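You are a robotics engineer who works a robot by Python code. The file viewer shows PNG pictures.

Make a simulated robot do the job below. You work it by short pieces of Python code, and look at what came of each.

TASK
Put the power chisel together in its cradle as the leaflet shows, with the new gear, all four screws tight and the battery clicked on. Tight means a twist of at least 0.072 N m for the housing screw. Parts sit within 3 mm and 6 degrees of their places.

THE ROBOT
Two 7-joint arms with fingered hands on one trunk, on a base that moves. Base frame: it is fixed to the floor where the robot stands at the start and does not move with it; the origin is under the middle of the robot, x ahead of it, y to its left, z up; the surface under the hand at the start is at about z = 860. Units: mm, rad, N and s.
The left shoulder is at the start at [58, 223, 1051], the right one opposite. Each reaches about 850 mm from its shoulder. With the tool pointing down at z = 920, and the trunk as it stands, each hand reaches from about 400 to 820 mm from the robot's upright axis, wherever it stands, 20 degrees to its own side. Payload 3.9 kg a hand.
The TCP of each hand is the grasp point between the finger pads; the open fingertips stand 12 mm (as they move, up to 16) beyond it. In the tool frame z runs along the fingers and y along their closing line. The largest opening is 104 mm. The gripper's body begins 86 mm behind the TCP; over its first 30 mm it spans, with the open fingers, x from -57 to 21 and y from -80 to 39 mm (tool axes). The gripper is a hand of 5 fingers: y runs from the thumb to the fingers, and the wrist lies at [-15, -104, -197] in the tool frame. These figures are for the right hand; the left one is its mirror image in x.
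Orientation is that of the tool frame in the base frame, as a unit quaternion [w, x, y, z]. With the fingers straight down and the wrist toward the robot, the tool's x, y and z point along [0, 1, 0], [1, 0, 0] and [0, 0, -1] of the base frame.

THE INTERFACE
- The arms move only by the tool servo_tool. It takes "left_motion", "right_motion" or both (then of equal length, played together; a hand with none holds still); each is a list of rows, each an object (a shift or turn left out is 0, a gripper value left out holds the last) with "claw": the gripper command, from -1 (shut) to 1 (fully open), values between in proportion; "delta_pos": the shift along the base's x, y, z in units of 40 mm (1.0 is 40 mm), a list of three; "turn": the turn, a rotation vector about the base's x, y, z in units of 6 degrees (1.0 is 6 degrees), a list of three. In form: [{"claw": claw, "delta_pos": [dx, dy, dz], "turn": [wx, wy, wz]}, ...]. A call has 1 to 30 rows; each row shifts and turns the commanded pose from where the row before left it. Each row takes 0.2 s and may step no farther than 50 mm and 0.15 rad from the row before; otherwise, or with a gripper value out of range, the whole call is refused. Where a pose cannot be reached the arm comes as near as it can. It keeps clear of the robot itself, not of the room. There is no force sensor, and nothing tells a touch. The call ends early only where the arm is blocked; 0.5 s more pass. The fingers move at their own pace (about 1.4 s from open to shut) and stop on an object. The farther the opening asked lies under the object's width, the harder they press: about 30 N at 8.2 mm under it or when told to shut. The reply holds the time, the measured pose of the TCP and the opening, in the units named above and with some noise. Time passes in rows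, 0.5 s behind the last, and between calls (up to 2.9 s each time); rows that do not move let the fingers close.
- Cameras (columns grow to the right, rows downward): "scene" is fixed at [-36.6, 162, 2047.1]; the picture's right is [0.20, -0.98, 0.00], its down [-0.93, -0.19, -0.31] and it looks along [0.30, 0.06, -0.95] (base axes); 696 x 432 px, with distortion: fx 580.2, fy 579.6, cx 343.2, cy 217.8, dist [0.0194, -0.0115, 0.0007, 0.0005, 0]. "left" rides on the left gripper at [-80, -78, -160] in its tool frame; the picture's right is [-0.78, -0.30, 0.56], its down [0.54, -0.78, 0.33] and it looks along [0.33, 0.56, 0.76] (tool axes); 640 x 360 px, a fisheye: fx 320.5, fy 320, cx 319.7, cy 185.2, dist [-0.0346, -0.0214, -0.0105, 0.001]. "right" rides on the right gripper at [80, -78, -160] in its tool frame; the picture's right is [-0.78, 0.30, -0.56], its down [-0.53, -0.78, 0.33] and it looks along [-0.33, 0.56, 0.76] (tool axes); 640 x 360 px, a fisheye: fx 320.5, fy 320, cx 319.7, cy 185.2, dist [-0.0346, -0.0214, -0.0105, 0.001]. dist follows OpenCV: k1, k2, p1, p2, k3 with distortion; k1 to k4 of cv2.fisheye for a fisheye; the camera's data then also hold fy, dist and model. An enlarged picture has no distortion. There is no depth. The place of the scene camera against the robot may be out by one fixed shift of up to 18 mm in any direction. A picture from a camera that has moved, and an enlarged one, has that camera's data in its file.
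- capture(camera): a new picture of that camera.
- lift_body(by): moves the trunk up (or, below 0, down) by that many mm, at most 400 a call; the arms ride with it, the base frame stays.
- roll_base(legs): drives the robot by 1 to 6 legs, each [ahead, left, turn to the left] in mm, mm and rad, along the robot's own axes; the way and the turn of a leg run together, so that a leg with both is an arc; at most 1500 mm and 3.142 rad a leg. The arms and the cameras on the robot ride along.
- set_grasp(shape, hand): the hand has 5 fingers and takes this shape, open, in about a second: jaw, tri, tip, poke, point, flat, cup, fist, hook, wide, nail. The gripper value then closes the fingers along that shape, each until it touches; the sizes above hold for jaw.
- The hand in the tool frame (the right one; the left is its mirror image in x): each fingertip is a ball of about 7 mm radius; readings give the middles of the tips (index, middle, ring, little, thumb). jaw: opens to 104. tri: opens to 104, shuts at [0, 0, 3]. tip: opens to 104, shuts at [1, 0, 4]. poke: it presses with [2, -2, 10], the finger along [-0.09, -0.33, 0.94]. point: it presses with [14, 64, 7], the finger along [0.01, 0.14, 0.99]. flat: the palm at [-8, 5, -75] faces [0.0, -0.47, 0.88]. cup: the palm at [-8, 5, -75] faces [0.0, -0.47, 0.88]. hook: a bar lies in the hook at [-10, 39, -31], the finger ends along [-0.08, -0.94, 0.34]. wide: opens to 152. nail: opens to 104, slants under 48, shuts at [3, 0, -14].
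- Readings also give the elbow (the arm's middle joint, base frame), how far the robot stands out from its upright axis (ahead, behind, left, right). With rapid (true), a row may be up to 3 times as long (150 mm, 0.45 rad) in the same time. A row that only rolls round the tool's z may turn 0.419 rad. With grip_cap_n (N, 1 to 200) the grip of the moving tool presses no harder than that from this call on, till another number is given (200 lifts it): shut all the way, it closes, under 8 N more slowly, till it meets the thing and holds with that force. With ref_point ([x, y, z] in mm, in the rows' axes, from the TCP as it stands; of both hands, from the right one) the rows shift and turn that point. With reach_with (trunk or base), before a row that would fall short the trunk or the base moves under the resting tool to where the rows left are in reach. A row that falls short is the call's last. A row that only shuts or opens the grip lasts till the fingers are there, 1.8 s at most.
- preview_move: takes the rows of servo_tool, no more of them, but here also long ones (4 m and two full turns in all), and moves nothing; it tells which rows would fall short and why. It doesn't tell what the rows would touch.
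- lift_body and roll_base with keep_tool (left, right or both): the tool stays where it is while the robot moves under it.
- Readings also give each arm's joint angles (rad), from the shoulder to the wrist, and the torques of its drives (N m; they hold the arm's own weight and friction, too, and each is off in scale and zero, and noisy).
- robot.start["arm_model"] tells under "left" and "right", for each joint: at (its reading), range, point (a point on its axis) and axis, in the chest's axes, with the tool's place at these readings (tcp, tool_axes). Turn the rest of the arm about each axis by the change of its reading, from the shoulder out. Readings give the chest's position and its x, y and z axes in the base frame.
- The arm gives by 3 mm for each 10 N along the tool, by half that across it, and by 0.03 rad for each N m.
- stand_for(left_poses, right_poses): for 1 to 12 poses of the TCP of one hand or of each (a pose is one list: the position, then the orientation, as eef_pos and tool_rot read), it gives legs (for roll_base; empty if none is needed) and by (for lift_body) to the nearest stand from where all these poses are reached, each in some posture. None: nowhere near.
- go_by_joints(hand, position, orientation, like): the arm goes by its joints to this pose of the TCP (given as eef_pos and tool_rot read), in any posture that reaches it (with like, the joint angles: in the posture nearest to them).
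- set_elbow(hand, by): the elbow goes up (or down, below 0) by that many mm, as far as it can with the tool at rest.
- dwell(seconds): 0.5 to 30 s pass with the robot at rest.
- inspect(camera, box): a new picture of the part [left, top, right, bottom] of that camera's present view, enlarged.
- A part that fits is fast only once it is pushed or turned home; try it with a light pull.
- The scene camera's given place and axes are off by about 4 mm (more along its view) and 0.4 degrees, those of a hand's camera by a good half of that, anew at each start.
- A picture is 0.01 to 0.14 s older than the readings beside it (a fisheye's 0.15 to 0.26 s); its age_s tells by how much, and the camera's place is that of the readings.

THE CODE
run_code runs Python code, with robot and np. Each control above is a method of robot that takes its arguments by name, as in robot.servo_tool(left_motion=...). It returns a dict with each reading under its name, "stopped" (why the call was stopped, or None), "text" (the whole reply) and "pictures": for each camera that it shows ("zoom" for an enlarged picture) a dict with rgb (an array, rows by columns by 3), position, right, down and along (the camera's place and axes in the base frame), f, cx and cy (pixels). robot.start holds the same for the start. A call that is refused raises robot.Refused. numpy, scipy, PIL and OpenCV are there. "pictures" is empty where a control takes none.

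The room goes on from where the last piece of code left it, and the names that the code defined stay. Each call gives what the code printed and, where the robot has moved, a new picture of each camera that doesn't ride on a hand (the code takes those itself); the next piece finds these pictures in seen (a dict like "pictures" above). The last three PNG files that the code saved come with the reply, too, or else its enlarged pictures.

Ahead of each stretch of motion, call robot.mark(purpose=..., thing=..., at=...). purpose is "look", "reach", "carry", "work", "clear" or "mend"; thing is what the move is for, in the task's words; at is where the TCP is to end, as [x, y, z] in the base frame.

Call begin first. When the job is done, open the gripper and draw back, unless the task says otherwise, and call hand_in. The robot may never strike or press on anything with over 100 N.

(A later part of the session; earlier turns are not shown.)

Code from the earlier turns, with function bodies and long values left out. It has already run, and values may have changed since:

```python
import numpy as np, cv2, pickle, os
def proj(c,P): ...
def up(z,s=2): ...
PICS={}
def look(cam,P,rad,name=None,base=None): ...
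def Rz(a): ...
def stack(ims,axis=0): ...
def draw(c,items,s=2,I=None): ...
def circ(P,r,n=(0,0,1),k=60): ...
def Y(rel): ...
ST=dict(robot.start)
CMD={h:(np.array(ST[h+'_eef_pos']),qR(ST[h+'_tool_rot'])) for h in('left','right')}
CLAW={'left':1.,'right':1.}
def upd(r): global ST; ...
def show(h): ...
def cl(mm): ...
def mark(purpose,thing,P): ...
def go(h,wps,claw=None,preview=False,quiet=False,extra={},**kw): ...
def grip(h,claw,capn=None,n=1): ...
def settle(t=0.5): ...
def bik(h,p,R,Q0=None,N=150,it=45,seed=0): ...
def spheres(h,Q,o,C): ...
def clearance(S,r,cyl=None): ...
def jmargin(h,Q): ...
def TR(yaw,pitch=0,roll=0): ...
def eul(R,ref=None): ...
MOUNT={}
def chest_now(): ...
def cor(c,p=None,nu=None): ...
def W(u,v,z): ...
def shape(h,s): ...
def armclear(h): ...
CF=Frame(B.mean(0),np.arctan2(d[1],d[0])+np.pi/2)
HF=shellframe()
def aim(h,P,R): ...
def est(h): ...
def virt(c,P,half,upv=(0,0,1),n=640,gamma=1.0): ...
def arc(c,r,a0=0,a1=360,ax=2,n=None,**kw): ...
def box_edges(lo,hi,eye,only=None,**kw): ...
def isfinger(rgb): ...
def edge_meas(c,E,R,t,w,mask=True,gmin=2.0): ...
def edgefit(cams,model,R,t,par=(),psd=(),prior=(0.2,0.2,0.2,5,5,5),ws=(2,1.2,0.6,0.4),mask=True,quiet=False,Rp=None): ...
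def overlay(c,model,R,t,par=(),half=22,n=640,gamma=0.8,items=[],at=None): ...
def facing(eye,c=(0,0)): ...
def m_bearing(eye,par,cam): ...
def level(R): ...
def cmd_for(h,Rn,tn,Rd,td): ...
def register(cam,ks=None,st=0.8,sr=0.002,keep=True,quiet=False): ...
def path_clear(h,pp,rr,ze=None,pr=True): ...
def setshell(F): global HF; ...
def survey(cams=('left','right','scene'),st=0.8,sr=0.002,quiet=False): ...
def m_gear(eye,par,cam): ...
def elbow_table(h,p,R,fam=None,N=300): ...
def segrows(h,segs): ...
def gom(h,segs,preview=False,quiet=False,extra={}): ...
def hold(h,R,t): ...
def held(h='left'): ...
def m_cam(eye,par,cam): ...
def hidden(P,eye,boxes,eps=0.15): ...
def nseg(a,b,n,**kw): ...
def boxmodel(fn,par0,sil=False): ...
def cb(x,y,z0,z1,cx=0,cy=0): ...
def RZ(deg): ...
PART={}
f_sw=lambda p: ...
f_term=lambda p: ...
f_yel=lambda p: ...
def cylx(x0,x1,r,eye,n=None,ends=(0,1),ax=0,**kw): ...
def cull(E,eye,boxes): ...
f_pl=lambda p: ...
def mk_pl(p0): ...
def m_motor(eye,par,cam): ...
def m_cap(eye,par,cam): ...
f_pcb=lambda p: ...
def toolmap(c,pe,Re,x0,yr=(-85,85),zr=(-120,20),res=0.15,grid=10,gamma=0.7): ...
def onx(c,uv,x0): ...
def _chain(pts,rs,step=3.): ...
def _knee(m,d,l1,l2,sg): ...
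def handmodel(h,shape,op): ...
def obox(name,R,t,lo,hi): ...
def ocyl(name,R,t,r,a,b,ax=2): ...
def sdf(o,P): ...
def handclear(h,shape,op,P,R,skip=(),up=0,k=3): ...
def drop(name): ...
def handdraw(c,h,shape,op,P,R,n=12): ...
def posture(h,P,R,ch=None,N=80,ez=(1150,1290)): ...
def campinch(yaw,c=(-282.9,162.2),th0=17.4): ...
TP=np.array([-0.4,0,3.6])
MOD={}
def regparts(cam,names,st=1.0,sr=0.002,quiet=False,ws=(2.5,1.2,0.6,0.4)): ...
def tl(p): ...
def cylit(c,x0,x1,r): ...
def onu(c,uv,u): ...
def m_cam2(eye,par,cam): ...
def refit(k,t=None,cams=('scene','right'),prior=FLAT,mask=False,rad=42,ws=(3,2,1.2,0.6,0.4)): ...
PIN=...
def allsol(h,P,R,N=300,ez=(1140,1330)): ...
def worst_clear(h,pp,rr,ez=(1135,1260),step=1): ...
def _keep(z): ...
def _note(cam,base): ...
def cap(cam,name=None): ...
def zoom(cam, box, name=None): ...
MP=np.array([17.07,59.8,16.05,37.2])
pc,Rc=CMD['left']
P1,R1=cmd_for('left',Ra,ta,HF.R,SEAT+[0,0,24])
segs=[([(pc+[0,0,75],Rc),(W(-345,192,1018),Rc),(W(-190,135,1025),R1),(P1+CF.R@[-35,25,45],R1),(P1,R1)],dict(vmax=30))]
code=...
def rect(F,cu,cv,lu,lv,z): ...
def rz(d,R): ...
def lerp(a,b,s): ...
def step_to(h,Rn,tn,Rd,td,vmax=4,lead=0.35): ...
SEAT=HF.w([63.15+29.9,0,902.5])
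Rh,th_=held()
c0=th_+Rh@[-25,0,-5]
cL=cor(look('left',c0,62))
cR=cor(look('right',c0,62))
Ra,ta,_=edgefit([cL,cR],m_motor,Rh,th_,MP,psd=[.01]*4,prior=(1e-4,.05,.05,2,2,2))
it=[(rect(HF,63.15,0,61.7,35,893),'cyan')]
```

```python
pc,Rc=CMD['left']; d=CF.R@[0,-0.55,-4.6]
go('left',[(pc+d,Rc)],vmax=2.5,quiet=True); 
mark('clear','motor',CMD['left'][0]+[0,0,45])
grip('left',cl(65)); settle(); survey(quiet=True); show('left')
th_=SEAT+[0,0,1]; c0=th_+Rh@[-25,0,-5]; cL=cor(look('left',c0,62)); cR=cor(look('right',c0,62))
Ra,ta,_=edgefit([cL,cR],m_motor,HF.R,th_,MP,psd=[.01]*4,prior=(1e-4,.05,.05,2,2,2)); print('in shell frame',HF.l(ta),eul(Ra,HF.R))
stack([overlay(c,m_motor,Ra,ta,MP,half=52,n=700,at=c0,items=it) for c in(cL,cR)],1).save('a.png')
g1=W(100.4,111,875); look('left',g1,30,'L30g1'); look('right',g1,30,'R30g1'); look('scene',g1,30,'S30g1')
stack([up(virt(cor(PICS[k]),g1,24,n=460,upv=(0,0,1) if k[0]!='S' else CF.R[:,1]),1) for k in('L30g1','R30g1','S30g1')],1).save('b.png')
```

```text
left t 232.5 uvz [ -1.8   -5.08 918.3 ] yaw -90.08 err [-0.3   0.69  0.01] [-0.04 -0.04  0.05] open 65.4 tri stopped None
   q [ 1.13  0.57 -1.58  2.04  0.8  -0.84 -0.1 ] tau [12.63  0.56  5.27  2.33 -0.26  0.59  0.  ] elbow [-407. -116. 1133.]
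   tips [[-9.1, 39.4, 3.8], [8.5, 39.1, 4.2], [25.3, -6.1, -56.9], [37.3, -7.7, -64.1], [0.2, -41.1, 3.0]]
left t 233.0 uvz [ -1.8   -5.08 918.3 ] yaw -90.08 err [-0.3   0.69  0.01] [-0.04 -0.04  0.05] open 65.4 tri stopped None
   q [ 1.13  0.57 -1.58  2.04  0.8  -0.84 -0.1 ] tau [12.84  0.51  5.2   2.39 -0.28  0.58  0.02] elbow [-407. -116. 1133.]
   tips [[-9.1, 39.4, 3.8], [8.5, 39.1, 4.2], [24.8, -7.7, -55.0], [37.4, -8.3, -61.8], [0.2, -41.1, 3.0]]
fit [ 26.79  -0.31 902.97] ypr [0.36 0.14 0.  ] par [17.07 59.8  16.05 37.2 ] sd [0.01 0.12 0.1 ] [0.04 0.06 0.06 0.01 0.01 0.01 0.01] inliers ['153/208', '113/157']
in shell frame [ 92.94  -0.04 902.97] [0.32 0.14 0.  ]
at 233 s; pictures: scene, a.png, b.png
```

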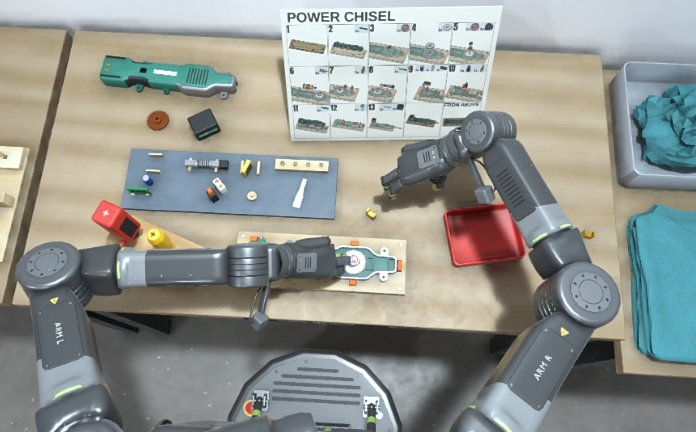

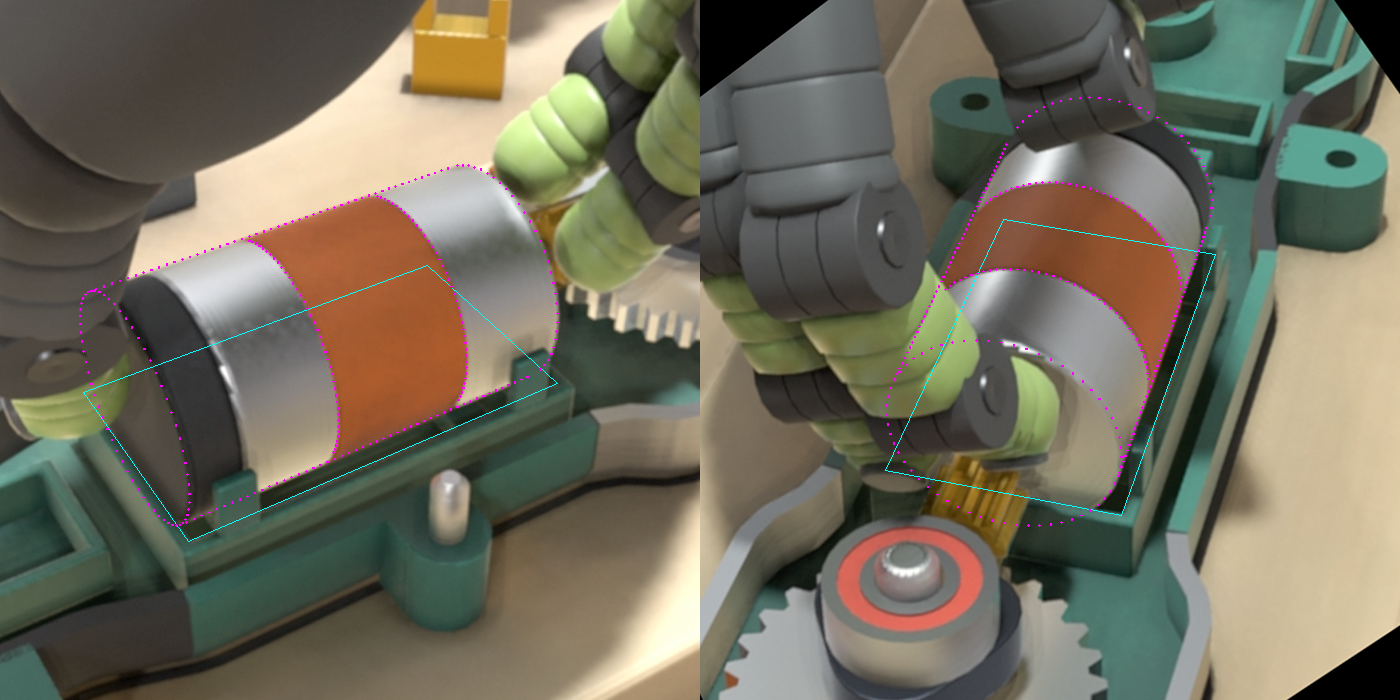

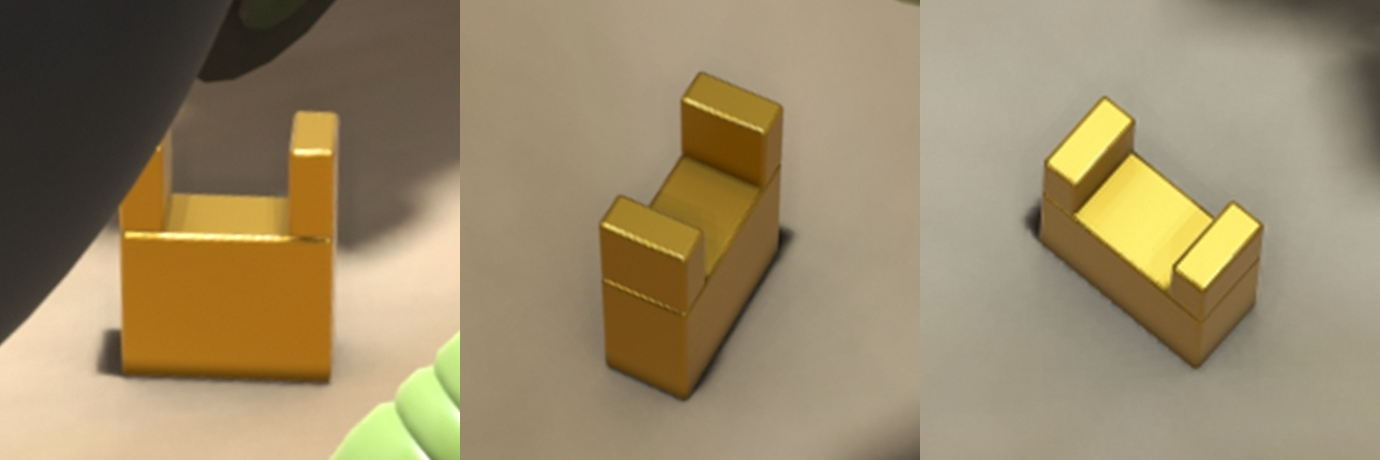

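```python
code='''
f_gd=lambda p:[cb(p[0],p[1],0,p[2]),cb(p[0],p[4],p[2],p[3],0,(p[1]-p[4])/2),cb(p[0],p[4],p[2],p[3],0,-(p[1]-p[4])/2)]
'''
exec(code); open('lib.py','a').write(code)
PART['motor']=(Ra,ta,MP); ocyl('motor.b',Ra,ta,17.1,-60,0,0); ocyl('motor.p',Ra,ta,6.8,9,22,0)
ocyl('stack.g',CF.R,np.r_[PIN[:2],0],25,890,896.5); ocyl('stack.c',CF.R,np.r_[PIN[:2],0],14.3,896,908.6); ocyl('stack.b',CF.R,np.r_[PIN[:2],0],11,908,920)
cs=[cor(PICS[k]) for k in('R30g1','S30g1')]; R,t,p=RZ(50),W(100.4,111,862),[10,22,16,25,4.5]
for it in range(2): m=boxmodel(f_gd,p); R,t,p=edgefit(cs,m,R,t,p,psd=[1]*5,prior=(1e-4,1e-4,.2,3,3,1.5),quiet=it==0)
PART['g1']=(R,t,p); MOD['g1']=MOD['g2']=boxmodel(f_gd,p); GP=p
ims=[overlay(c,MOD['g1'],R,t,p,half=22,n=460,at=t+[0,0,12]) for c in cs]
c2=cor(look('scene',W(557,92,875),30)); t2=W(557,92,t[2])
R2,t2,_=edgefit([c2],MOD['g2'],RZ(80),t2,p,psd=[.01]*5,prior=(1e-4,1e-4,.3,8,8,.1),ws=(5,3,2,1.2,.6,.4)); PART['g2']=(R2,t2,p)
ims.append(overlay(c2,MOD['g2'],R2,t2,p,half=22,n=460,at=t2+[0,0,12])); stack(ims,1).save('a.png')
show('right')
for nm,P,Rr in(('g1',t+[0,0,24.6],Y(50)),('pocket1',HF.w([169.3,0,905.6]),Y(0)),('pocket2',HF.w([213.4,0,905.6]),Y(0)),('g2 -100',t2+[0,0,24.6],Y(-100)),('g2 80',t2+[0,0,24.6],Y(80))):
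    print(nm); allsol('right',P,Rr,ez=(1050,1300))
```

```text
fit [100.54 111.28 859.41] ypr [49.88 -0.    0.  ] par [ 9.8  21.51 17.28 27.46  4.01] sd [0.01 0.01 0.15] [0.03 0.03 0.17 0.05 0.07 0.19 0.2  0.07] inliers ['217/272', '185/276']
fit [556.78  92.55 859.41] ypr [79.79 -0.   -0.  ] par [ 9.8  21.51 17.28 27.46  4.01] sd [0.01 0.01 0.27] [0.06 0.05 0.1  0.01 0.01 0.01 0.01 0.01] inliers ['199/246']
right t 233.0 uvz [179.69 135.35 974.9 ] yaw 100.06 err [ 1.44  0.64 -0.1 ] [ 0.12 -0.11 -0.01] open 73.2 tri stopped None
   q [ 1.33  0.69 -1.4   1.16  2.03 -1.35 -1.38] tau [15.77  2.5   6.82  0.93  0.72  0.1   0.14] elbow [ 395. -114. 1194.]
   tips [[8.9, 42.6, 3.4], [-9.0, 43.1, 3.2], [-25.1, -6.7, -54.9], [-35.7, -7.9, -62.3], [-0.1, -43.6, 3.7]]
g1
pocket1
pocket2
g2 -100
  elbow [ 224. -104. 1061.] clr 237 margin 0.41 [ 0.92  0.01  1.03  1.13 -1.24 -1.26  0.9 ]
  elbow [ 206.  -81. 1097.] clr 237 margin 0.35 [ 1.06 -0.05  1.29  1.13 -1.48 -1.1   0.86]
  elbow [ 199.  -65. 1131.] clr 237 margin 0.33 [ 1.19 -0.07  1.52  1.13 -1.7  -0.96  0.87]
  elbow [ 203.  -51. 1174.] clr 237 margin 0.34 [ 1.35 -0.06  1.79  1.13 -1.99 -0.8   0.93]
  elbow [ 222.  -44. 1222.] clr 237 margin 0.40 [ 1.51  0.    2.09  1.13 -2.4  -0.64  1.09]
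  elbow [ 249.  -45. 1258.] clr 237 margin 0.00 [ 1.63  0.09  2.34  1.13 -2.86 -0.56  1.35]
  elbow [ 214.  -93. 1077.] clr 237 margin 0.38 [ 0.99 -0.02  1.15  1.13  1.79  1.19 -2.26]
  elbow [ 200.  -69. 1122.] clr 237 margin 0.33 [ 1.16 -0.07  1.46  1.13  1.5   0.99 -2.28]
  elbow [ 201.  -55. 1160.] clr 237 margin 0.33 [ 1.3  -0.07  1.7   1.13  1.25  0.85 -2.24]
  elbow [ 209.  -47. 1194.] clr 237 margin 0.36 [ 1.42 -0.04  1.91  1.13  1.    0.73 -2.16]
  elbow [ 224.  -44. 1224.] clr 237 margin 0.41 [ 1.52  0.01  2.11  1.13  0.71  0.63 -2.03]
  elbow [ 254.  -46. 1262.] clr 237 margin 0.19 [ 1.65  0.11  2.37  1.13  0.21  0.55 -1.75]
g2 80
  none
at 233 s; pictures: a.png
```

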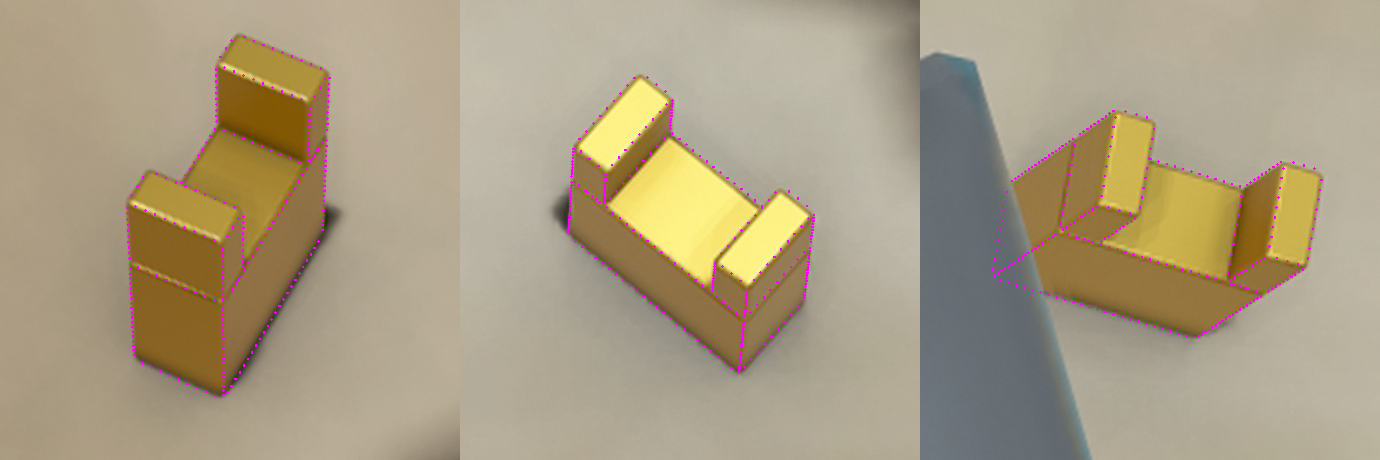

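```python
code='''
def allsol(h,P,R,N=300,ez=(1140,1330),sgs=(-1,)):
    o,C=chest_now(); Q=bik(h,C.T@(P-o),C.T@R,N=N)
    if not len(Q): print('  none'); return
    S,r=spheres(h,Q,o,C); c=clearance(S,r); m=jmargin(h,Q); e=S[:,5,2]
    for sg in sgs:
        idx=[i for i in np.argsort(e) if np.sign(Q[i,5])==sg and Q[i,2]<-0.5 and ez[0]<e[i]<ez[1]]; last=-1e9
        for i in idx:
            if e[i]>last+40: last=e[i]; print('  elbow',S[i,5].round(0),'clr %.0f margin %.2f'%(c[i],m[i]),Q[i])
'''
exec(code); open('lib.py','a').write(code)
GP=np.array([9.85,21.7,17.1,27.2,4.1]); MOD['g1']=MOD['g2']=boxmodel(f_gd,GP)
for k in('g1','g2'): R_,t_,_=PART[k]; t_=t_.copy(); t_[2]=859.65; PART[k]=(R_,t_,GP)
t=PART['g1'][1]; t2=PART['g2'][1]
for nm,P,Rr in(('g1',t+[0,0,25.6],Y(50)),('pocket1',HF.w([169.3,0,905.6]),Y(0)),('pocket2',HF.w([213.4,0,905.6]),Y(0)),('g2 -100',t2+[0,0,25.6],Y(-100)),('g2 80 p20',t2+[0,0,25.6],TR(80,0,-20)),('g2 -10',t2+[0,0,25.6],Y(-10))):
    print(nm); allsol('right',P,Rr,ez=(1050,1300))
```

```text
g1
  elbow [ 383. -177. 1055.] clr 127 margin 0.87 [ 0.73  0.62 -0.88  1.64  1.01 -1.06 -0.15]
  elbow [ 405. -157. 1103.] clr 127 margin 0.87 [ 0.93  0.72 -1.2   1.64  1.11 -0.89 -0.03]
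  elbow [ 413. -139. 1146.] clr 127 margin 0.87 [ 1.14  0.75 -1.49  1.64  1.19 -0.74  0.06]
  elbow [ 412. -123. 1187.] clr 127 margin 0.80 [ 1.33  0.74 -1.77  1.64  1.26 -0.59  0.15]
  elbow [ 385.  -96. 1258.] clr 127 margin 0.33 [ 1.64  0.63 -2.23  1.64  1.35 -0.32  0.32]
pocket1
  elbow [ 401. -200. 1050.] clr 239 margin 0.29 [ 0.67  0.7  -1.13  2.22  0.29 -1.58  1.22]
  elbow [ 413. -173. 1092.] clr 239 margin 0.29 [ 0.88  0.75 -1.36  2.22  0.36 -1.52  1.39]
  elbow [ 417. -149. 1132.] clr 239 margin 0.29 [ 1.08  0.76 -1.59  2.22  0.42 -1.46  1.54]
  elbow [ 412. -127. 1174.] clr 239 margin 0.29 [ 1.28  0.74 -1.82  2.22  0.46 -1.4   1.69]
  elbow [ 397. -105. 1222.] clr 239 margin 0.29 [ 1.5   0.68 -2.06  2.22  0.5  -1.31  1.85]
  elbow [ 356.  -81. 1289.] clr 239 margin 0.21 [ 1.75  0.53 -2.36  2.22  0.54 -1.17  2.11]
pocket2
  elbow [ 430. -237. 1053.] clr 242 margin 0.26 [ 0.54  0.81 -0.97  2.25  0.32 -1.5   1.12]
  elbow [ 447. -210. 1098.] clr 242 margin 0.26 [ 0.78  0.89 -1.25  2.25  0.38 -1.44  1.3 ]
  elbow [ 452. -184. 1141.] clr 242 margin 0.26 [ 1.03  0.92 -1.54  2.25  0.42 -1.37  1.46]
  elbow [ 449. -160. 1185.] clr 242 margin 0.26 [ 1.29  0.9  -1.83  2.25  0.45 -1.3   1.62]
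  elbow [ 437. -138. 1228.] clr 242 margin 0.26 [ 1.51  0.84 -2.09  2.25  0.46 -1.22  1.78]
  elbow [ 414. -117. 1271.] clr 242 margin 0.24 [ 1.71  0.74 -2.33  2.25  0.47 -1.14  1.95]
g2 -100
  elbow [ 435. -207. 1084.] clr 237 margin 0.30 [ 0.7   0.81 -0.51  1.13  0.28 -1.7   1.69]
  elbow [ 459. -204. 1127.] clr 237 margin 0.38 [ 0.87  0.94 -0.92  1.13  0.57 -1.63  1.86]
  elbow [ 470. -192. 1177.] clr 237 margin 0.50 [ 1.16  1.01 -1.46  1.13  0.86 -1.5   2.  ]
  elbow [ 467. -175. 1217.] clr 237 margin 0.63 [ 1.43  0.99 -1.94  1.13  1.08 -1.37  2.09]
  elbow [ 446. -147. 1264.] clr 237 margin 0.08 [ 1.7   0.87 -2.48  1.13  1.39 -1.17  2.17]
g2 80 p20
  elbow [ 468. -214. 1133.] clr 263 margin 0.50 [ 0.83  0.97 -0.54  0.53  1.77 -1.45 -2.22]
  elbow [ 481. -208. 1177.] clr 263 margin 0.34 [ 1.14  1.06 -1.53  0.53  2.52 -1.28 -2.33]
g2 -10
  elbow [ 510. -306. 1148.] clr 285 margin 1.22 [ 0.41  1.23 -0.55  1.3   1.21 -0.73  0.14]
  elbow [ 519. -294. 1189.] clr 285 margin 1.22 [ 0.79  1.33 -1.12  1.3   1.35 -0.58  0.21]
  elbow [ 519. -275. 1231.] clr 285 margin 0.60 [ 1.44  1.33 -1.97  1.3   1.51 -0.41  0.26]
at 233 s; pictures: none, as the robot has not moved
```

```python
code='''
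def camat(h,P,R):
    c=dict(cap(h)); Rm_,tm_=MOUNT[h]; A=R@Rm_; c.update(position=np.asarray(P)+R@tm_,right=A[:,0],down=A[:,1],along=A[:,2]); return c
def gom2(Ls,Rs,preview=False,extra={}):
    """both hands by their own segments; the shorter one then holds still"""
    out={}; E={}
    for h,s in(('left',Ls),('right',Rs)): out[h],pp,rr,c0=segrows(h,s); E[h]=(pp,rr,c0)
    N=max(len(v) for v in out.values())
    for h in out: out[h]=out[h]+[{'delta_pos':[0.,0.,0.]}]*(N-len(out[h]))
    if preview:
        print(N,'rows:',robot.preview_move(left_motion=out['left'][:30],right_motion=out['right'][:30])['text'].split('\\n')[0])
        pad=lambda a:np.concatenate([a,np.repeat(a[-1:],N+1-len(a),0)])
        return [(pad(E[h][0]),pad(E[h][1])) for h in('left','right')]
    for i in range(0,N,30):
        r=upd(robot.servo_tool(left_motion=out['left'][i:i+30],right_motion=out['right'][i:i+30],**extra))
        if r['stopped']: print('STOPPED',r['stopped'],r['text']); break
    for h,(pp,rr,c0) in E.items(): CMD[h]=(pp[-1],rr[-1]); CLAW[h]=c0
    show('left'); show('right'); return r
def apart(Lp,Rp,opl=70,opr=70):
    SL,_=handmodel('left',ST['left_shape'] if ST['left_shape'] in('nail','tip','tri') else 'jaw',opl); SR,_=handmodel('right',ST['right_shape'] if ST['right_shape'] in('nail','tip','tri') else 'jaw',opr); out=[]
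    for pl,rl,pr,rr in zip(*Lp,*Rp):
        A=pl+SL[:,:3]@rl.T; B=pr+SR[:,:3]@rr.T; out.append((np.linalg.norm(A[:,None]-B[None],axis=2)-SL[:,3,None]-SR[None,:,3]).min())
    print('hands apart',np.round(out)); return min(out)
'''
exec(code); open('lib.py','a').write(code)
for P,R in((W(-90,110,1000),TR(-70)),(W(-70,90,985),TR(-80)),(W(-60,110,975),TR(-90)),(W(-40,110,975),TR(-60))):
    c=camat('left',P,R); print(CF.l(c['position']).round(0),[proj(c,HF.w(m)).round(0) for m in([169,0,895],[213,0,895],[0,32,892],[197,27,892])],proj(c,t+[0,0,20]).round(0))
PL,RL=W(-70,90,985),TR(-80); pl,Rl=CMD['left']
Ls=[([(pl+[0,0,30],Rl),(pl+CF.R@[-15,25,62],TR(-87,0,15)),(PL,RL)],dict(vmax=26))]
R=Y(49.9); Pg=t+[0,0,22.2]-R@TP; P1,R1=aim('right',Pg+[0,0,45],R)
Rs=[([(P1,R1)],dict(vmax=26,wmax=0.13))]
Lp,Rp=gom2(Ls,Rs,preview=True); apart(Lp,Rp); path_clear('left',*Lp); worst_clear('left',*Lp,ez=(1120,1260)); print([handclear('left','tri',65,p,r_,k=1)[0][0] for p,r_ in zip(*Lp)])
```

```text
[-137.    6. 1160.] [array([460.,  61.]), array([449.,  36.]), array([471., 221.]), array([432.,  53.])] [375. 101.]
[-135.   -4. 1145.] [array([414.,  71.]), array([400.,  47.]), array([445., 234.]), array([386.,  68.])] [334. 126.]
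[-140.   29. 1135.] [array([400.,  66.]), array([382.,  46.]), array([464., 217.]), array([370.,  68.])] [326. 134.]
[ -69.   -0. 1135.] [array([498.,  92.]), array([490.,  56.]), array([469., 295.]), array([467.,  74.])] [392. 120.]
8 rows: every row is in reach
hands apart [135. 130. 120. 107.  90.  77.  67.  66.  67.]
clr [47. 53. 59. 66. 70. 68. 64. 62. 60.] 
margin [0.48 0.46 0.44 0.48 0.58 0.68 0.79 0.88 0.92] 
elbow z [1132. 1139. 1154. 1172. 1183. 1187. 1188. 1188. 1188.] 
q end [ 1.33  0.61 -1.43  1.59  1.67 -0.99 -0.52]
worst clr [53. 58. 71. 57. 48. 43. 33. 30. 29.]
[0.3, 3.6, 24.1, 40.6, 52.1, 63.5, 77.0, 88.0, 93.4]
at 233 s; pictures: scene
```

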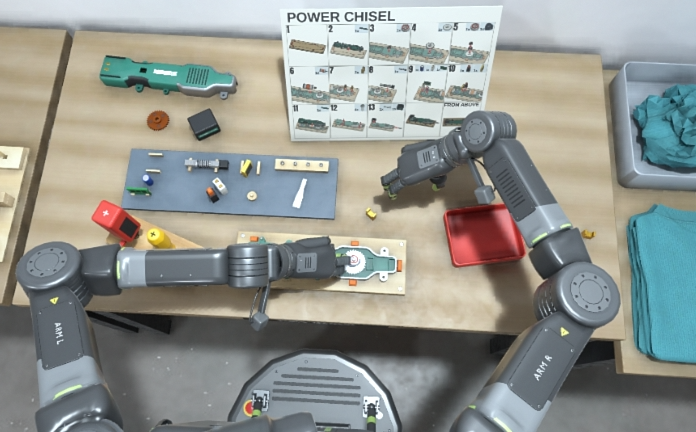

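```python
PL,RL=W(-75,135,985),TR(-85)
Ls=[([(pl+[0,0,30],Rl),(pl+CF.R@[-12,30,62],TR(-88,0,15)),(PL,RL)],dict(vmax=28))]
Lp,Rp=gom2(Ls,Rs,preview=True); a=apart(Lp,Rp); o=path_clear('left',*Lp); w=worst_clear('left',*Lp,ez=(1130,1260))
if a>35 and np.nanmin(o[:,0])>30:
    mark('reach','first brass guide',Pg)
    gom2(Ls,Rs); shape('right','tip'); settle(); survey(); print('arm',armclear('left'))
    pe,Re=est('right'); cR=cor(look('right',t+[0,0,40],75)); cL=cor(look('left',t+[0,0,40],75))
    Rg,tg,_=edgefit([cR,cL],MOD['g1'],PART['g1'][0],t,GP,psd=[.01]*5,prior=(1e-4,1e-4,.1,3,3,1))
    tips=[tl(x) for x in ST['right_fingertips']]
    vs=[virt(c,t+[0,0,50],75,n=700,gamma=0.7) for c in(cR,cL)]
    stack([draw(v,[(circ(tips[i],7,v['position']-tips[i]),'red') for i in(0,4)],s=1) for v in vs],1).save('a.png'); up(cap('left'),2).save('b.png')
```

```text
9 rows: every row is in reach
hands apart [135. 130. 119. 101.  82.  66.  56.  57.  63.  67.]
clr [47. 53. 59. 66. 69. 67. 64. 61. 59. 58.] 
margin [0.48 0.46 0.44 0.51 0.63 0.75 0.88 0.95 0.92 0.91] 
elbow z [1132. 1140. 1157. 1176. 1185. 1189. 1190. 1190. 1189. 1189.] 
q end [ 1.34  0.51 -1.41  1.32  1.81 -1.08 -0.8 ]
worst clr [53. 59. 72. 57. 47. 42. 40. 28. 27. 22.]
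left t 235.9 uvz [-76.04 134.22 984.6 ] yaw -85.28 err [-1.04 -0.78 -0.4 ] [ 0.22 -0.35 -0.28] open 65.4 tri stopped None
   q [ 1.32  0.5  -1.38  1.33  1.78 -1.09 -0.79] tau [17.34  1.19  5.88  1.44  0.49  0.4   0.  ] elbow [-383.  -84. 1184.]
   tips [[-9.1, 39.4, 3.8], [8.5, 39.1, 4.2], [24.8, -7.7, -55.0], [36.1, -8.1, -62.0], [0.2, -41.1, 3.0]]
right t 235.9 uvz [ 96.32 108.98 931.8 ] yaw 49.60 err [-0.92 -1.61  0.61] [-0.05  0.04 -0.31] open 73.2 tri stopped None
   q [ 1.35  0.79 -1.65  1.73  1.27 -0.72  0.16] tau [13.41  2.73  7.32  1.05 -0.22  0.65  0.17] elbow [ 419. -134. 1200.]
   tips [[8.9, 42.6, 3.4], [-9.0, 43.1, 3.2], [-25.1, -6.7, -54.9], [-35.7, -7.9, -62.3], [-0.1, -43.6, 3.7]]
  left true [-73.68 135.59 984.15] yaw -85.21 true-cmd [ 1.32  0.59 -0.85] boltBL 0.04 boltFL 0.04 cHn 0.08 cHf 0.05 cFn 0.03 cFf 0.08
  right true [ 97.6  109.24 930.38] yaw 49.72 true-cmd [ 0.36 -1.35 -0.81] boltBR 0.06 cFf 0.07 cHn 0.04 cHf 0.05 cFn 0.07
  shell [-66.14  -0.36] 0.041 deg cHn 0.06 cHf 0.01 cFn 0.04 cFf 0.02
arm 53.24020326145278
fit [100.45 111.08 859.89] ypr [48.88 -0.    0.  ] par [ 9.85 21.7  17.1  27.2   4.1 ] sd [0.01 0.01 0.28] [0.04 0.04 0.08 0.01 0.01 0.01 0.01 0.01] inliers ['150/227', '117/255']
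at 248 s; pictures: scene, a.png, b.png
```

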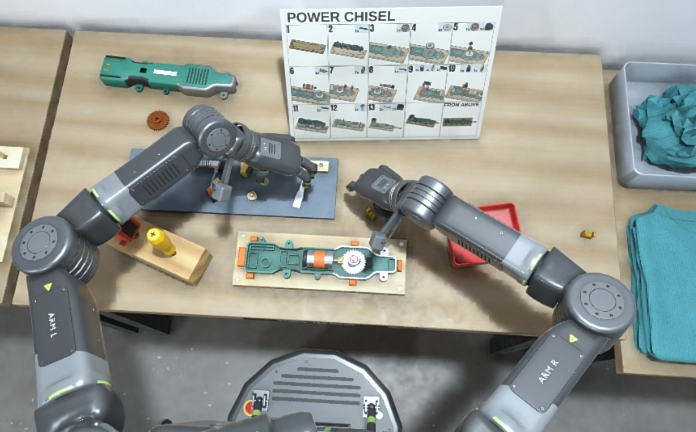

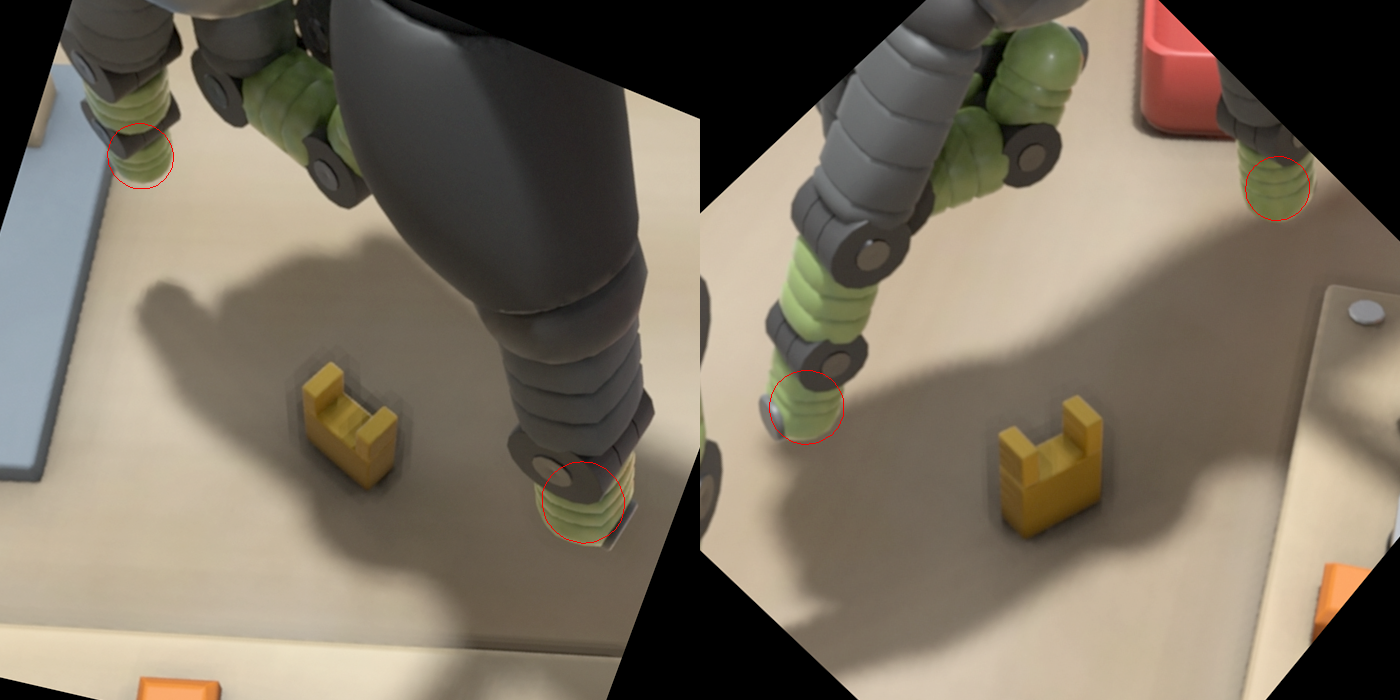

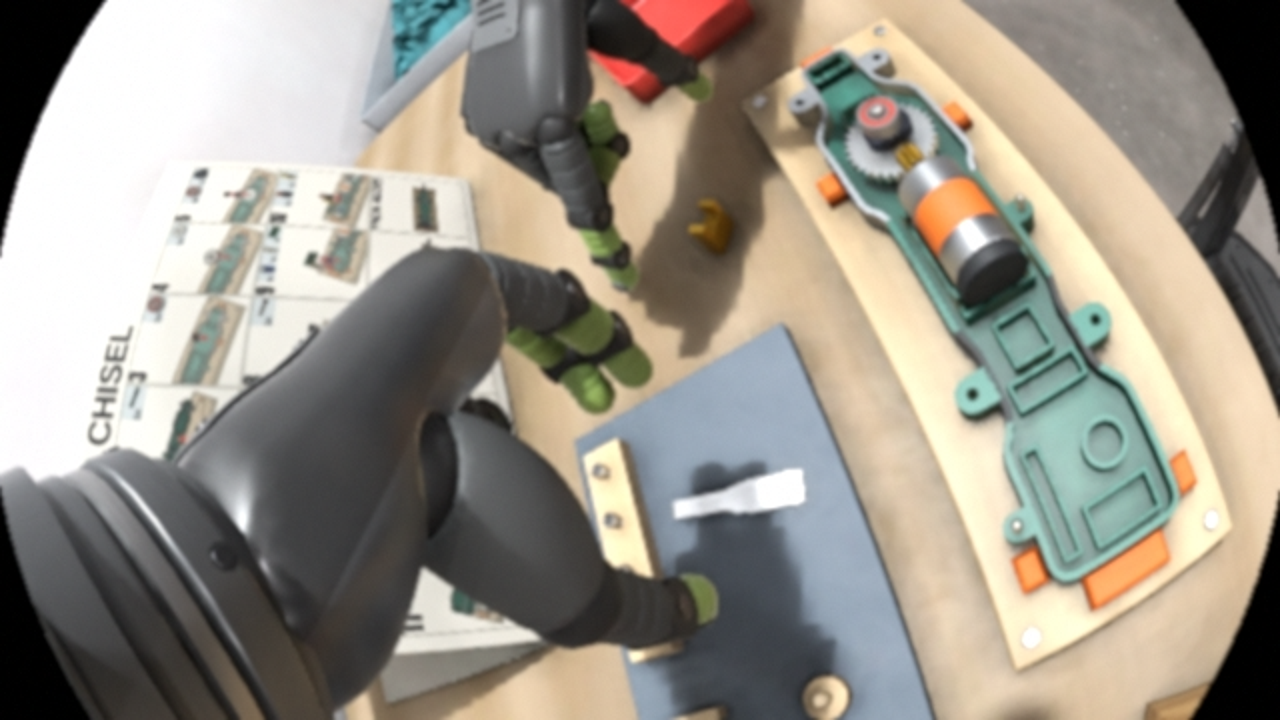

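```python
look('left',W(-55,150,872),45,'L31bit'); look('left',W(-27,212,885),30,'L31scr'); look('left',HF.w([-35,0,888]),65,'L31rear')
t=np.r_[tg[:2],859.7]; Rg=RZ(49.5); R=Y(49.5); TPR=np.array([0.5,0,3.4]); Pg=t+[0,0,21.8]-R@TPR
P1,R1=aim('right',Pg,R); pc,Rc=CMD['right']
gom('right',[([(np.r_[P1[:2],pc[2]-20],R1)],dict(n=4,ease=False,claw=(cl(33),0,0.75))),([(P1,R1)],dict(vmax=10))]); settle(); survey(quiet=True)
pe,Re=est('right'); cR=cor(look('right',t+[0,0,20],40)); cL=cor(look('left',t+[0,0,20],40))
tips=[tl(x) for x in ST['right_fingertips']]; print([(Rg.T@(tips[i]-t)).round(1) for i in(0,4)])
stack([overlay(c,MOD['g1'],Rg,t,GP,half=36,n=700,at=t+[0,0,20],items=[(circ(tips[i],7,c['position']-tips[i]),'red') for i in(0,4)]) for c in(cR,cL)],1).save('a.png')
```

```text
right t 253.8 uvz [100.37 112.55 886.1 ] yaw 49.82 err [-0.04 -0.26  0.39] [-0.15  0.12  0.13] open 31.7 tip stopped None
   q [ 1.26  0.76 -1.67  1.65  1.23 -0.64  0.12] tau [13.2   1.98  7.17  1.04 -0.15  0.72  0.21] elbow [ 411. -133. 1174.]
   tips [[0.2, 23.5, 3.8], [-9.4, -4.1, -46.8], [-25.1, -6.7, -54.9], [-37.3, -7.4, -61.6], [0.4, -23.9, 3.6]]
[array([ 1.2, 25.5, 21.3]), array([  1.3, -23.6,  22.3])]
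at 254 s; pictures: scene, a.png
```

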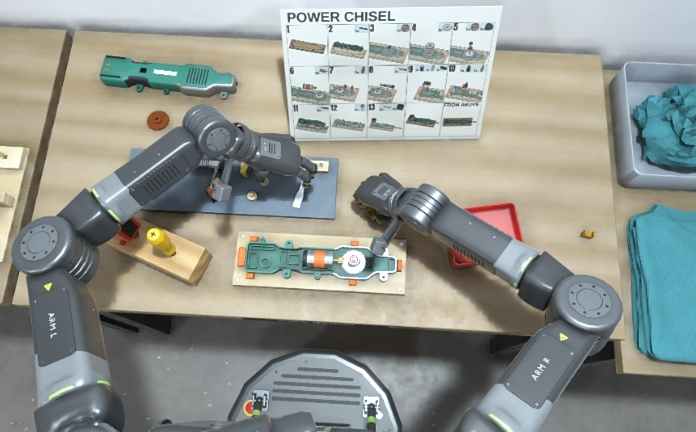

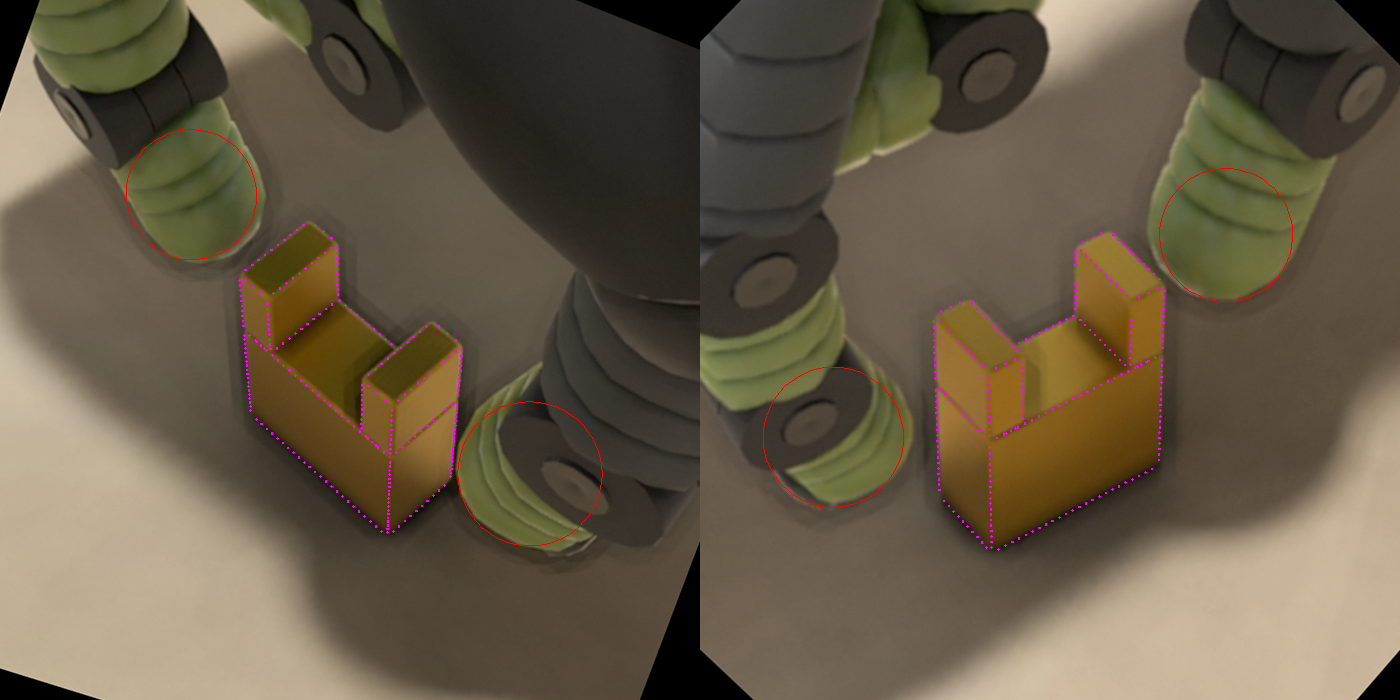

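```python
pc,Rc=CMD['right']; d=Rg@[-1.2,-0.6,0]
go('right',[(pc+d,Rc)],n=2,claw=cl(27),quiet=True)
grip('right',-1,6); settle(0.5); show('right'); survey(quiet=True)
pe,Re=est('right'); cR=cor(look('right',t+[0,0,20],40)); cL=cor(look('left',t+[0,0,20],40))
Rg,tg,_=edgefit([cR,cL],MOD['g1'],Rg,t,GP,psd=[.01]*5,prior=(.05,.05,.1,2,2,1))
tips=[tl(x) for x in ST['right_fingertips']]; print([(Rg.T@(tips[i]-tg)).round(1) for i in(0,4)])
stack([overlay(c,MOD['g1'],Rg,tg,GP,half=36,n=700,at=t+[0,0,20]) for c in(cR,cL)],1).save('a.png')
```

```text
right t 256.5 uvz [100.78 112.59 887.  ] yaw 49.82 err [0.69 1.08 1.29] [-0.15  0.12  0.13] open 18.5 tip stopped None
   q [ 1.26  0.76 -1.67  1.65  1.23 -0.64  0.13] tau [13.76  2.73  6.8   1.26 -0.08  0.67  0.2 ] elbow [ 414. -132. 1176.]
   tips [[-0.3, 16.0, 4.1], [-9.1, -3.3, -51.9], [-25.7, -6.4, -59.1], [-36.4, -7.8, -65.2], [0.0, -17.1, 2.9]]
right t 257.0 uvz [100.78 112.59 887.1 ] yaw 49.71 err [0.69 1.08 1.39] [-0.05  0.07  0.02] open 19.1 tip stopped None
   q [ 1.26  0.76 -1.67  1.65  1.23 -0.64  0.13] tau [13.72  2.47  7.59  1.54 -0.08  0.75  0.13] elbow [ 414. -132. 1176.]
   tips [[1.3, 15.4, 3.7], [-7.7, -3.0, -56.5], [-24.6, -6.2, -64.0], [-36.5, -7.5, -68.0], [0.0, -17.1, 2.9]]
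fit [100.22 110.47 860.59] ypr [50.82 -0.09 -0.56] par [ 9.85 21.7  17.1  27.2   4.1 ] sd [0.16 0.17 0.19] [0.06 0.05 0.07 0.01 0.01 0.01 0.01 0.01] inliers ['150/247', '155/246']
[array([-0. , 15.7, 21.3]), array([  0.7, -16.8,  21.7])]
at 257 s; pictures: scene, a.png
```

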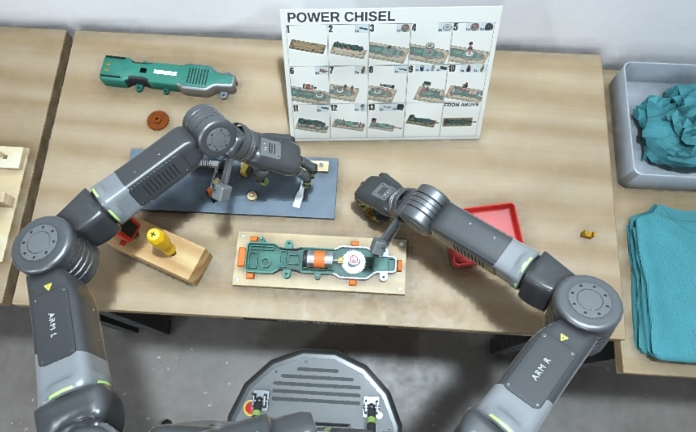

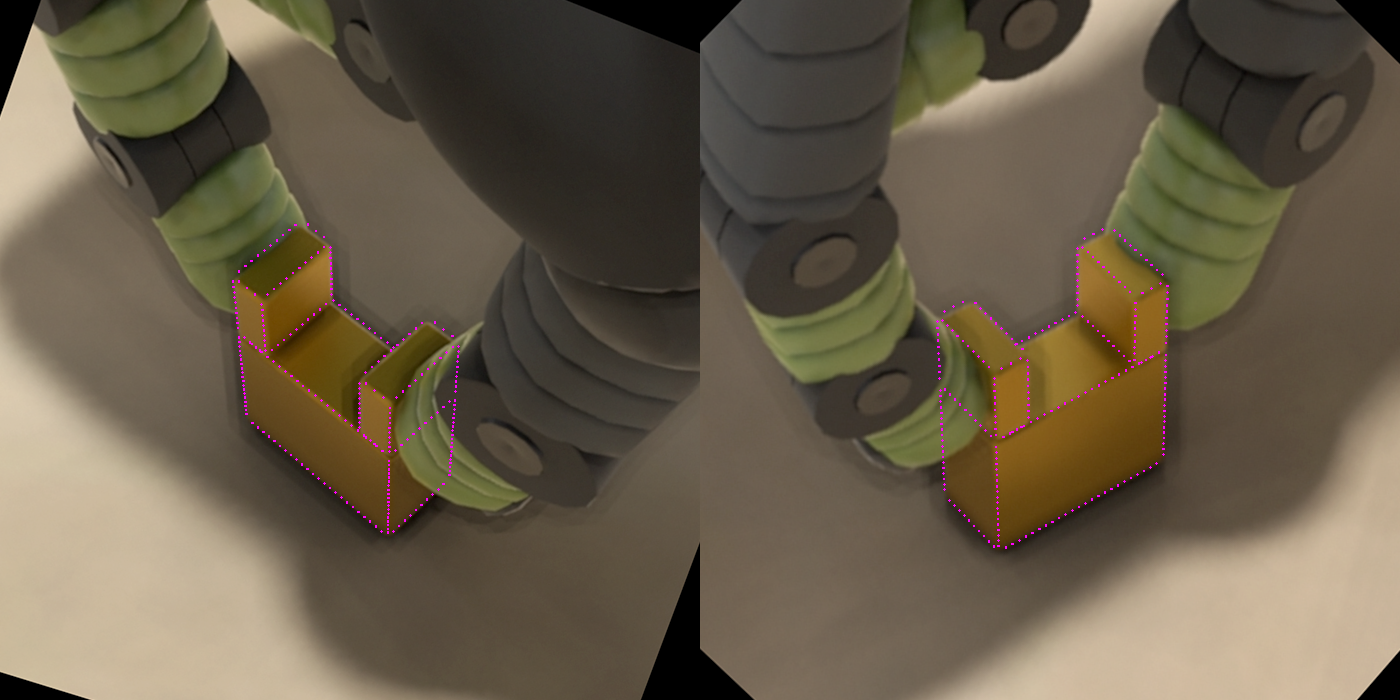

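```python
code='''
def fitheld(h,k,par,cams=('left','right'),rad=34,c0=(0,0,14),prior=(.1,.1,.1,2,2,2),half=34,items=[],save='a.png',F=None,ws=(2,1.2,0.6,0.4),R=None,t=None):
    Rh,th=held(h) if R is None else (R,t); F=F or HF; C=th+Rh@np.array(c0,float); cs=[cor(look(c,C,max(rad,half*1.1))) for c in cams]
    Ra,ta,_=edgefit(cs,MOD[k],Rh,th,par,psd=[.01]*len(par),prior=prior,ws=ws)
    print('   expected',F.l(th),eul(Rh,F.R),'-> found',F.l(ta),eul(Ra,F.R))
    stack([overlay(c,MOD[k],Ra,ta,par,half=half,n=1400//max(2,len(cs)),at=C,items=items) for c in cs],1).save(save); return Ra,ta
'''
exec(code); open('lib.py','a').write(code)
hold('right',Rg,tg); G1=HF.w([169.3,0,880.5])
P1,R1=cmd_for('right',Rg,tg,HF.R,G1+[0,0,16]); pc,Rc=CMD['right']
segs=[([(pc+[0,0,20],Rc),(lerp(pc,P1,0.25)*[1,1,0]+[0,0,934],rz(-12,Rc)),(lerp(pc,P1,0.9)*[1,1,0]+[0,0,932],rz(4,R1)),(P1,R1)],dict(vmax=22,wmax=0.12))]
pp,rr=gom('right',segs,preview=True); print([handclear('right','tip',22,p,r_,k=1)[0][0] for p,r_ in zip(pp,rr)]); apart(([CMD['left'][0]]*len(pp),[CMD['left'][1]]*len(pp)),(pp,rr),65,22)
mark('carry','first brass guide',P1-[0,0,16]); gom('right',segs); settle(); survey()
Rg,tg=fitheld('right','g1',GP,items=[(rect(HF,169.3,0,11.3,23.2,890),'cyan')],c0=(0,0,8))
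```

```text
10 rows: every row is in reach
[74.2, 75.5, 73.2, 63.0, 50.9, 40.9, 31.2, 22.9, 18.6, 18.4, 17.9]
hands apart [ 87.  84.  81.  85.  92.  99. 108. 117. 127. 137. 141.]
right t 259.5 uvz [104.35  -0.96 920.4 ] yaw -1.08 err [ 0.55 -0.95 -1.22] [-0.01 -0.03  0.02] open 16.8 tip stopped None
   q [ 1.1   0.78 -1.57  2.26  0.44 -1.5   1.55] tau [10.68  3.6   5.33  2.79 -0.95  0.05  0.17] elbow [ 416. -148. 1138.]
   tips [[1.3, 15.4, 3.7], [-7.9, -2.0, -59.8], [-24.8, -4.9, -65.9], [-37.3, -5.3, -69.8], [0.0, -17.1, 2.9]]
  left true [-73.65 135.44 984.24] yaw -85.22 true-cmd [ 1.35  0.44 -0.76] boltBL 0.08 boltFL 0.10 cHn 0.06 cHf 0.04 cFf 0.01
  right true [104.79  -1.04 920.84] yaw -1.05 true-cmd [ 0.99 -1.03 -0.78] boltFR 0.04 cHn 0.03 cHf 0.03 cFn 0.04 cFf 0.05
  shell [-66.13  -0.35] 0.019 deg cHn 0.05 cHf 0.03
fit [103.98  -1.79 895.33] ypr [ 0.86 -0.8  -0.88] par [ 9.85 21.7  17.1  27.2   4.1 ] sd [0.19 0.28 0.23] [0.09 0.05 0.08 0.01 0.01 0.01 0.01 0.01] inliers ['129/209', '103/178']
   expected [169.96  -1.04 896.06] [ 0.04 -0.08 -0.11] -> found [170.11  -1.49 895.33] [ 0.84 -0.8  -0.88]
at 260 s; pictures: scene, a.png
```

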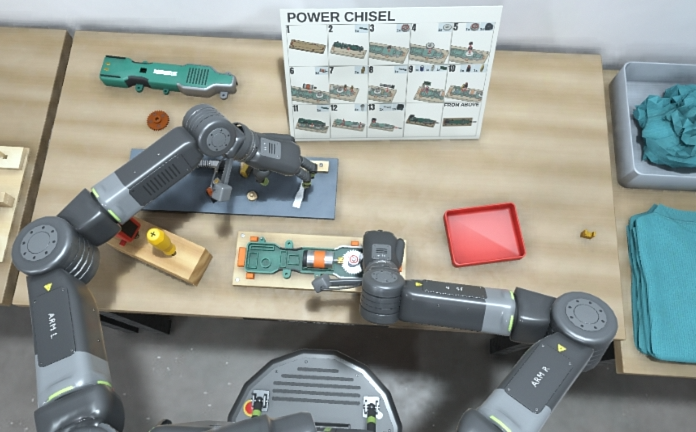

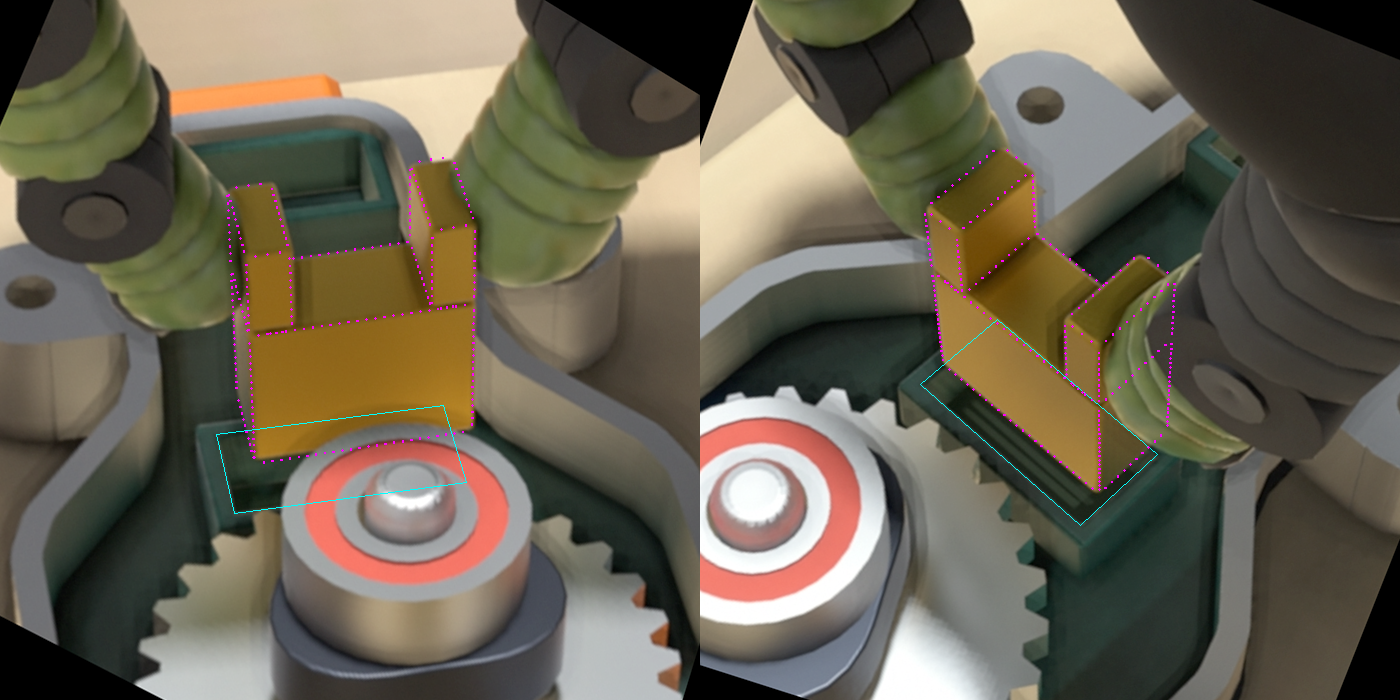

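```python
G1=HF.w([169.3,0,880.5])
step_to('right',Rg,tg,HF.R,G1+[0,0,10.8],2.2,lead=0.4); settle(); survey(quiet=True)
Rg,tg=fitheld('right','g1',GP,items=[(rect(HF,169.3,0,11.3,23.2,890),'cyan')],c0=(0,0,8),half=28)
```

```text
fit [101.46  -0.34 891.34] ypr [-2.66  0.01  0.83] par [ 9.85 21.7  17.1  27.2   4.1 ] sd [0.19 0.23 0.24] [0.07 0.06 0.07 0.01 0.01 0.01 0.01 0.01] inliers ['138/211', '104/183']
   expected [168.18  -0.37 891.5 ] [ 0.09 -0.17 -0.12] -> found [167.57  -0.03 891.34] [-2.68  0.01  0.83]
at 262 s; pictures: scene, a.png
```

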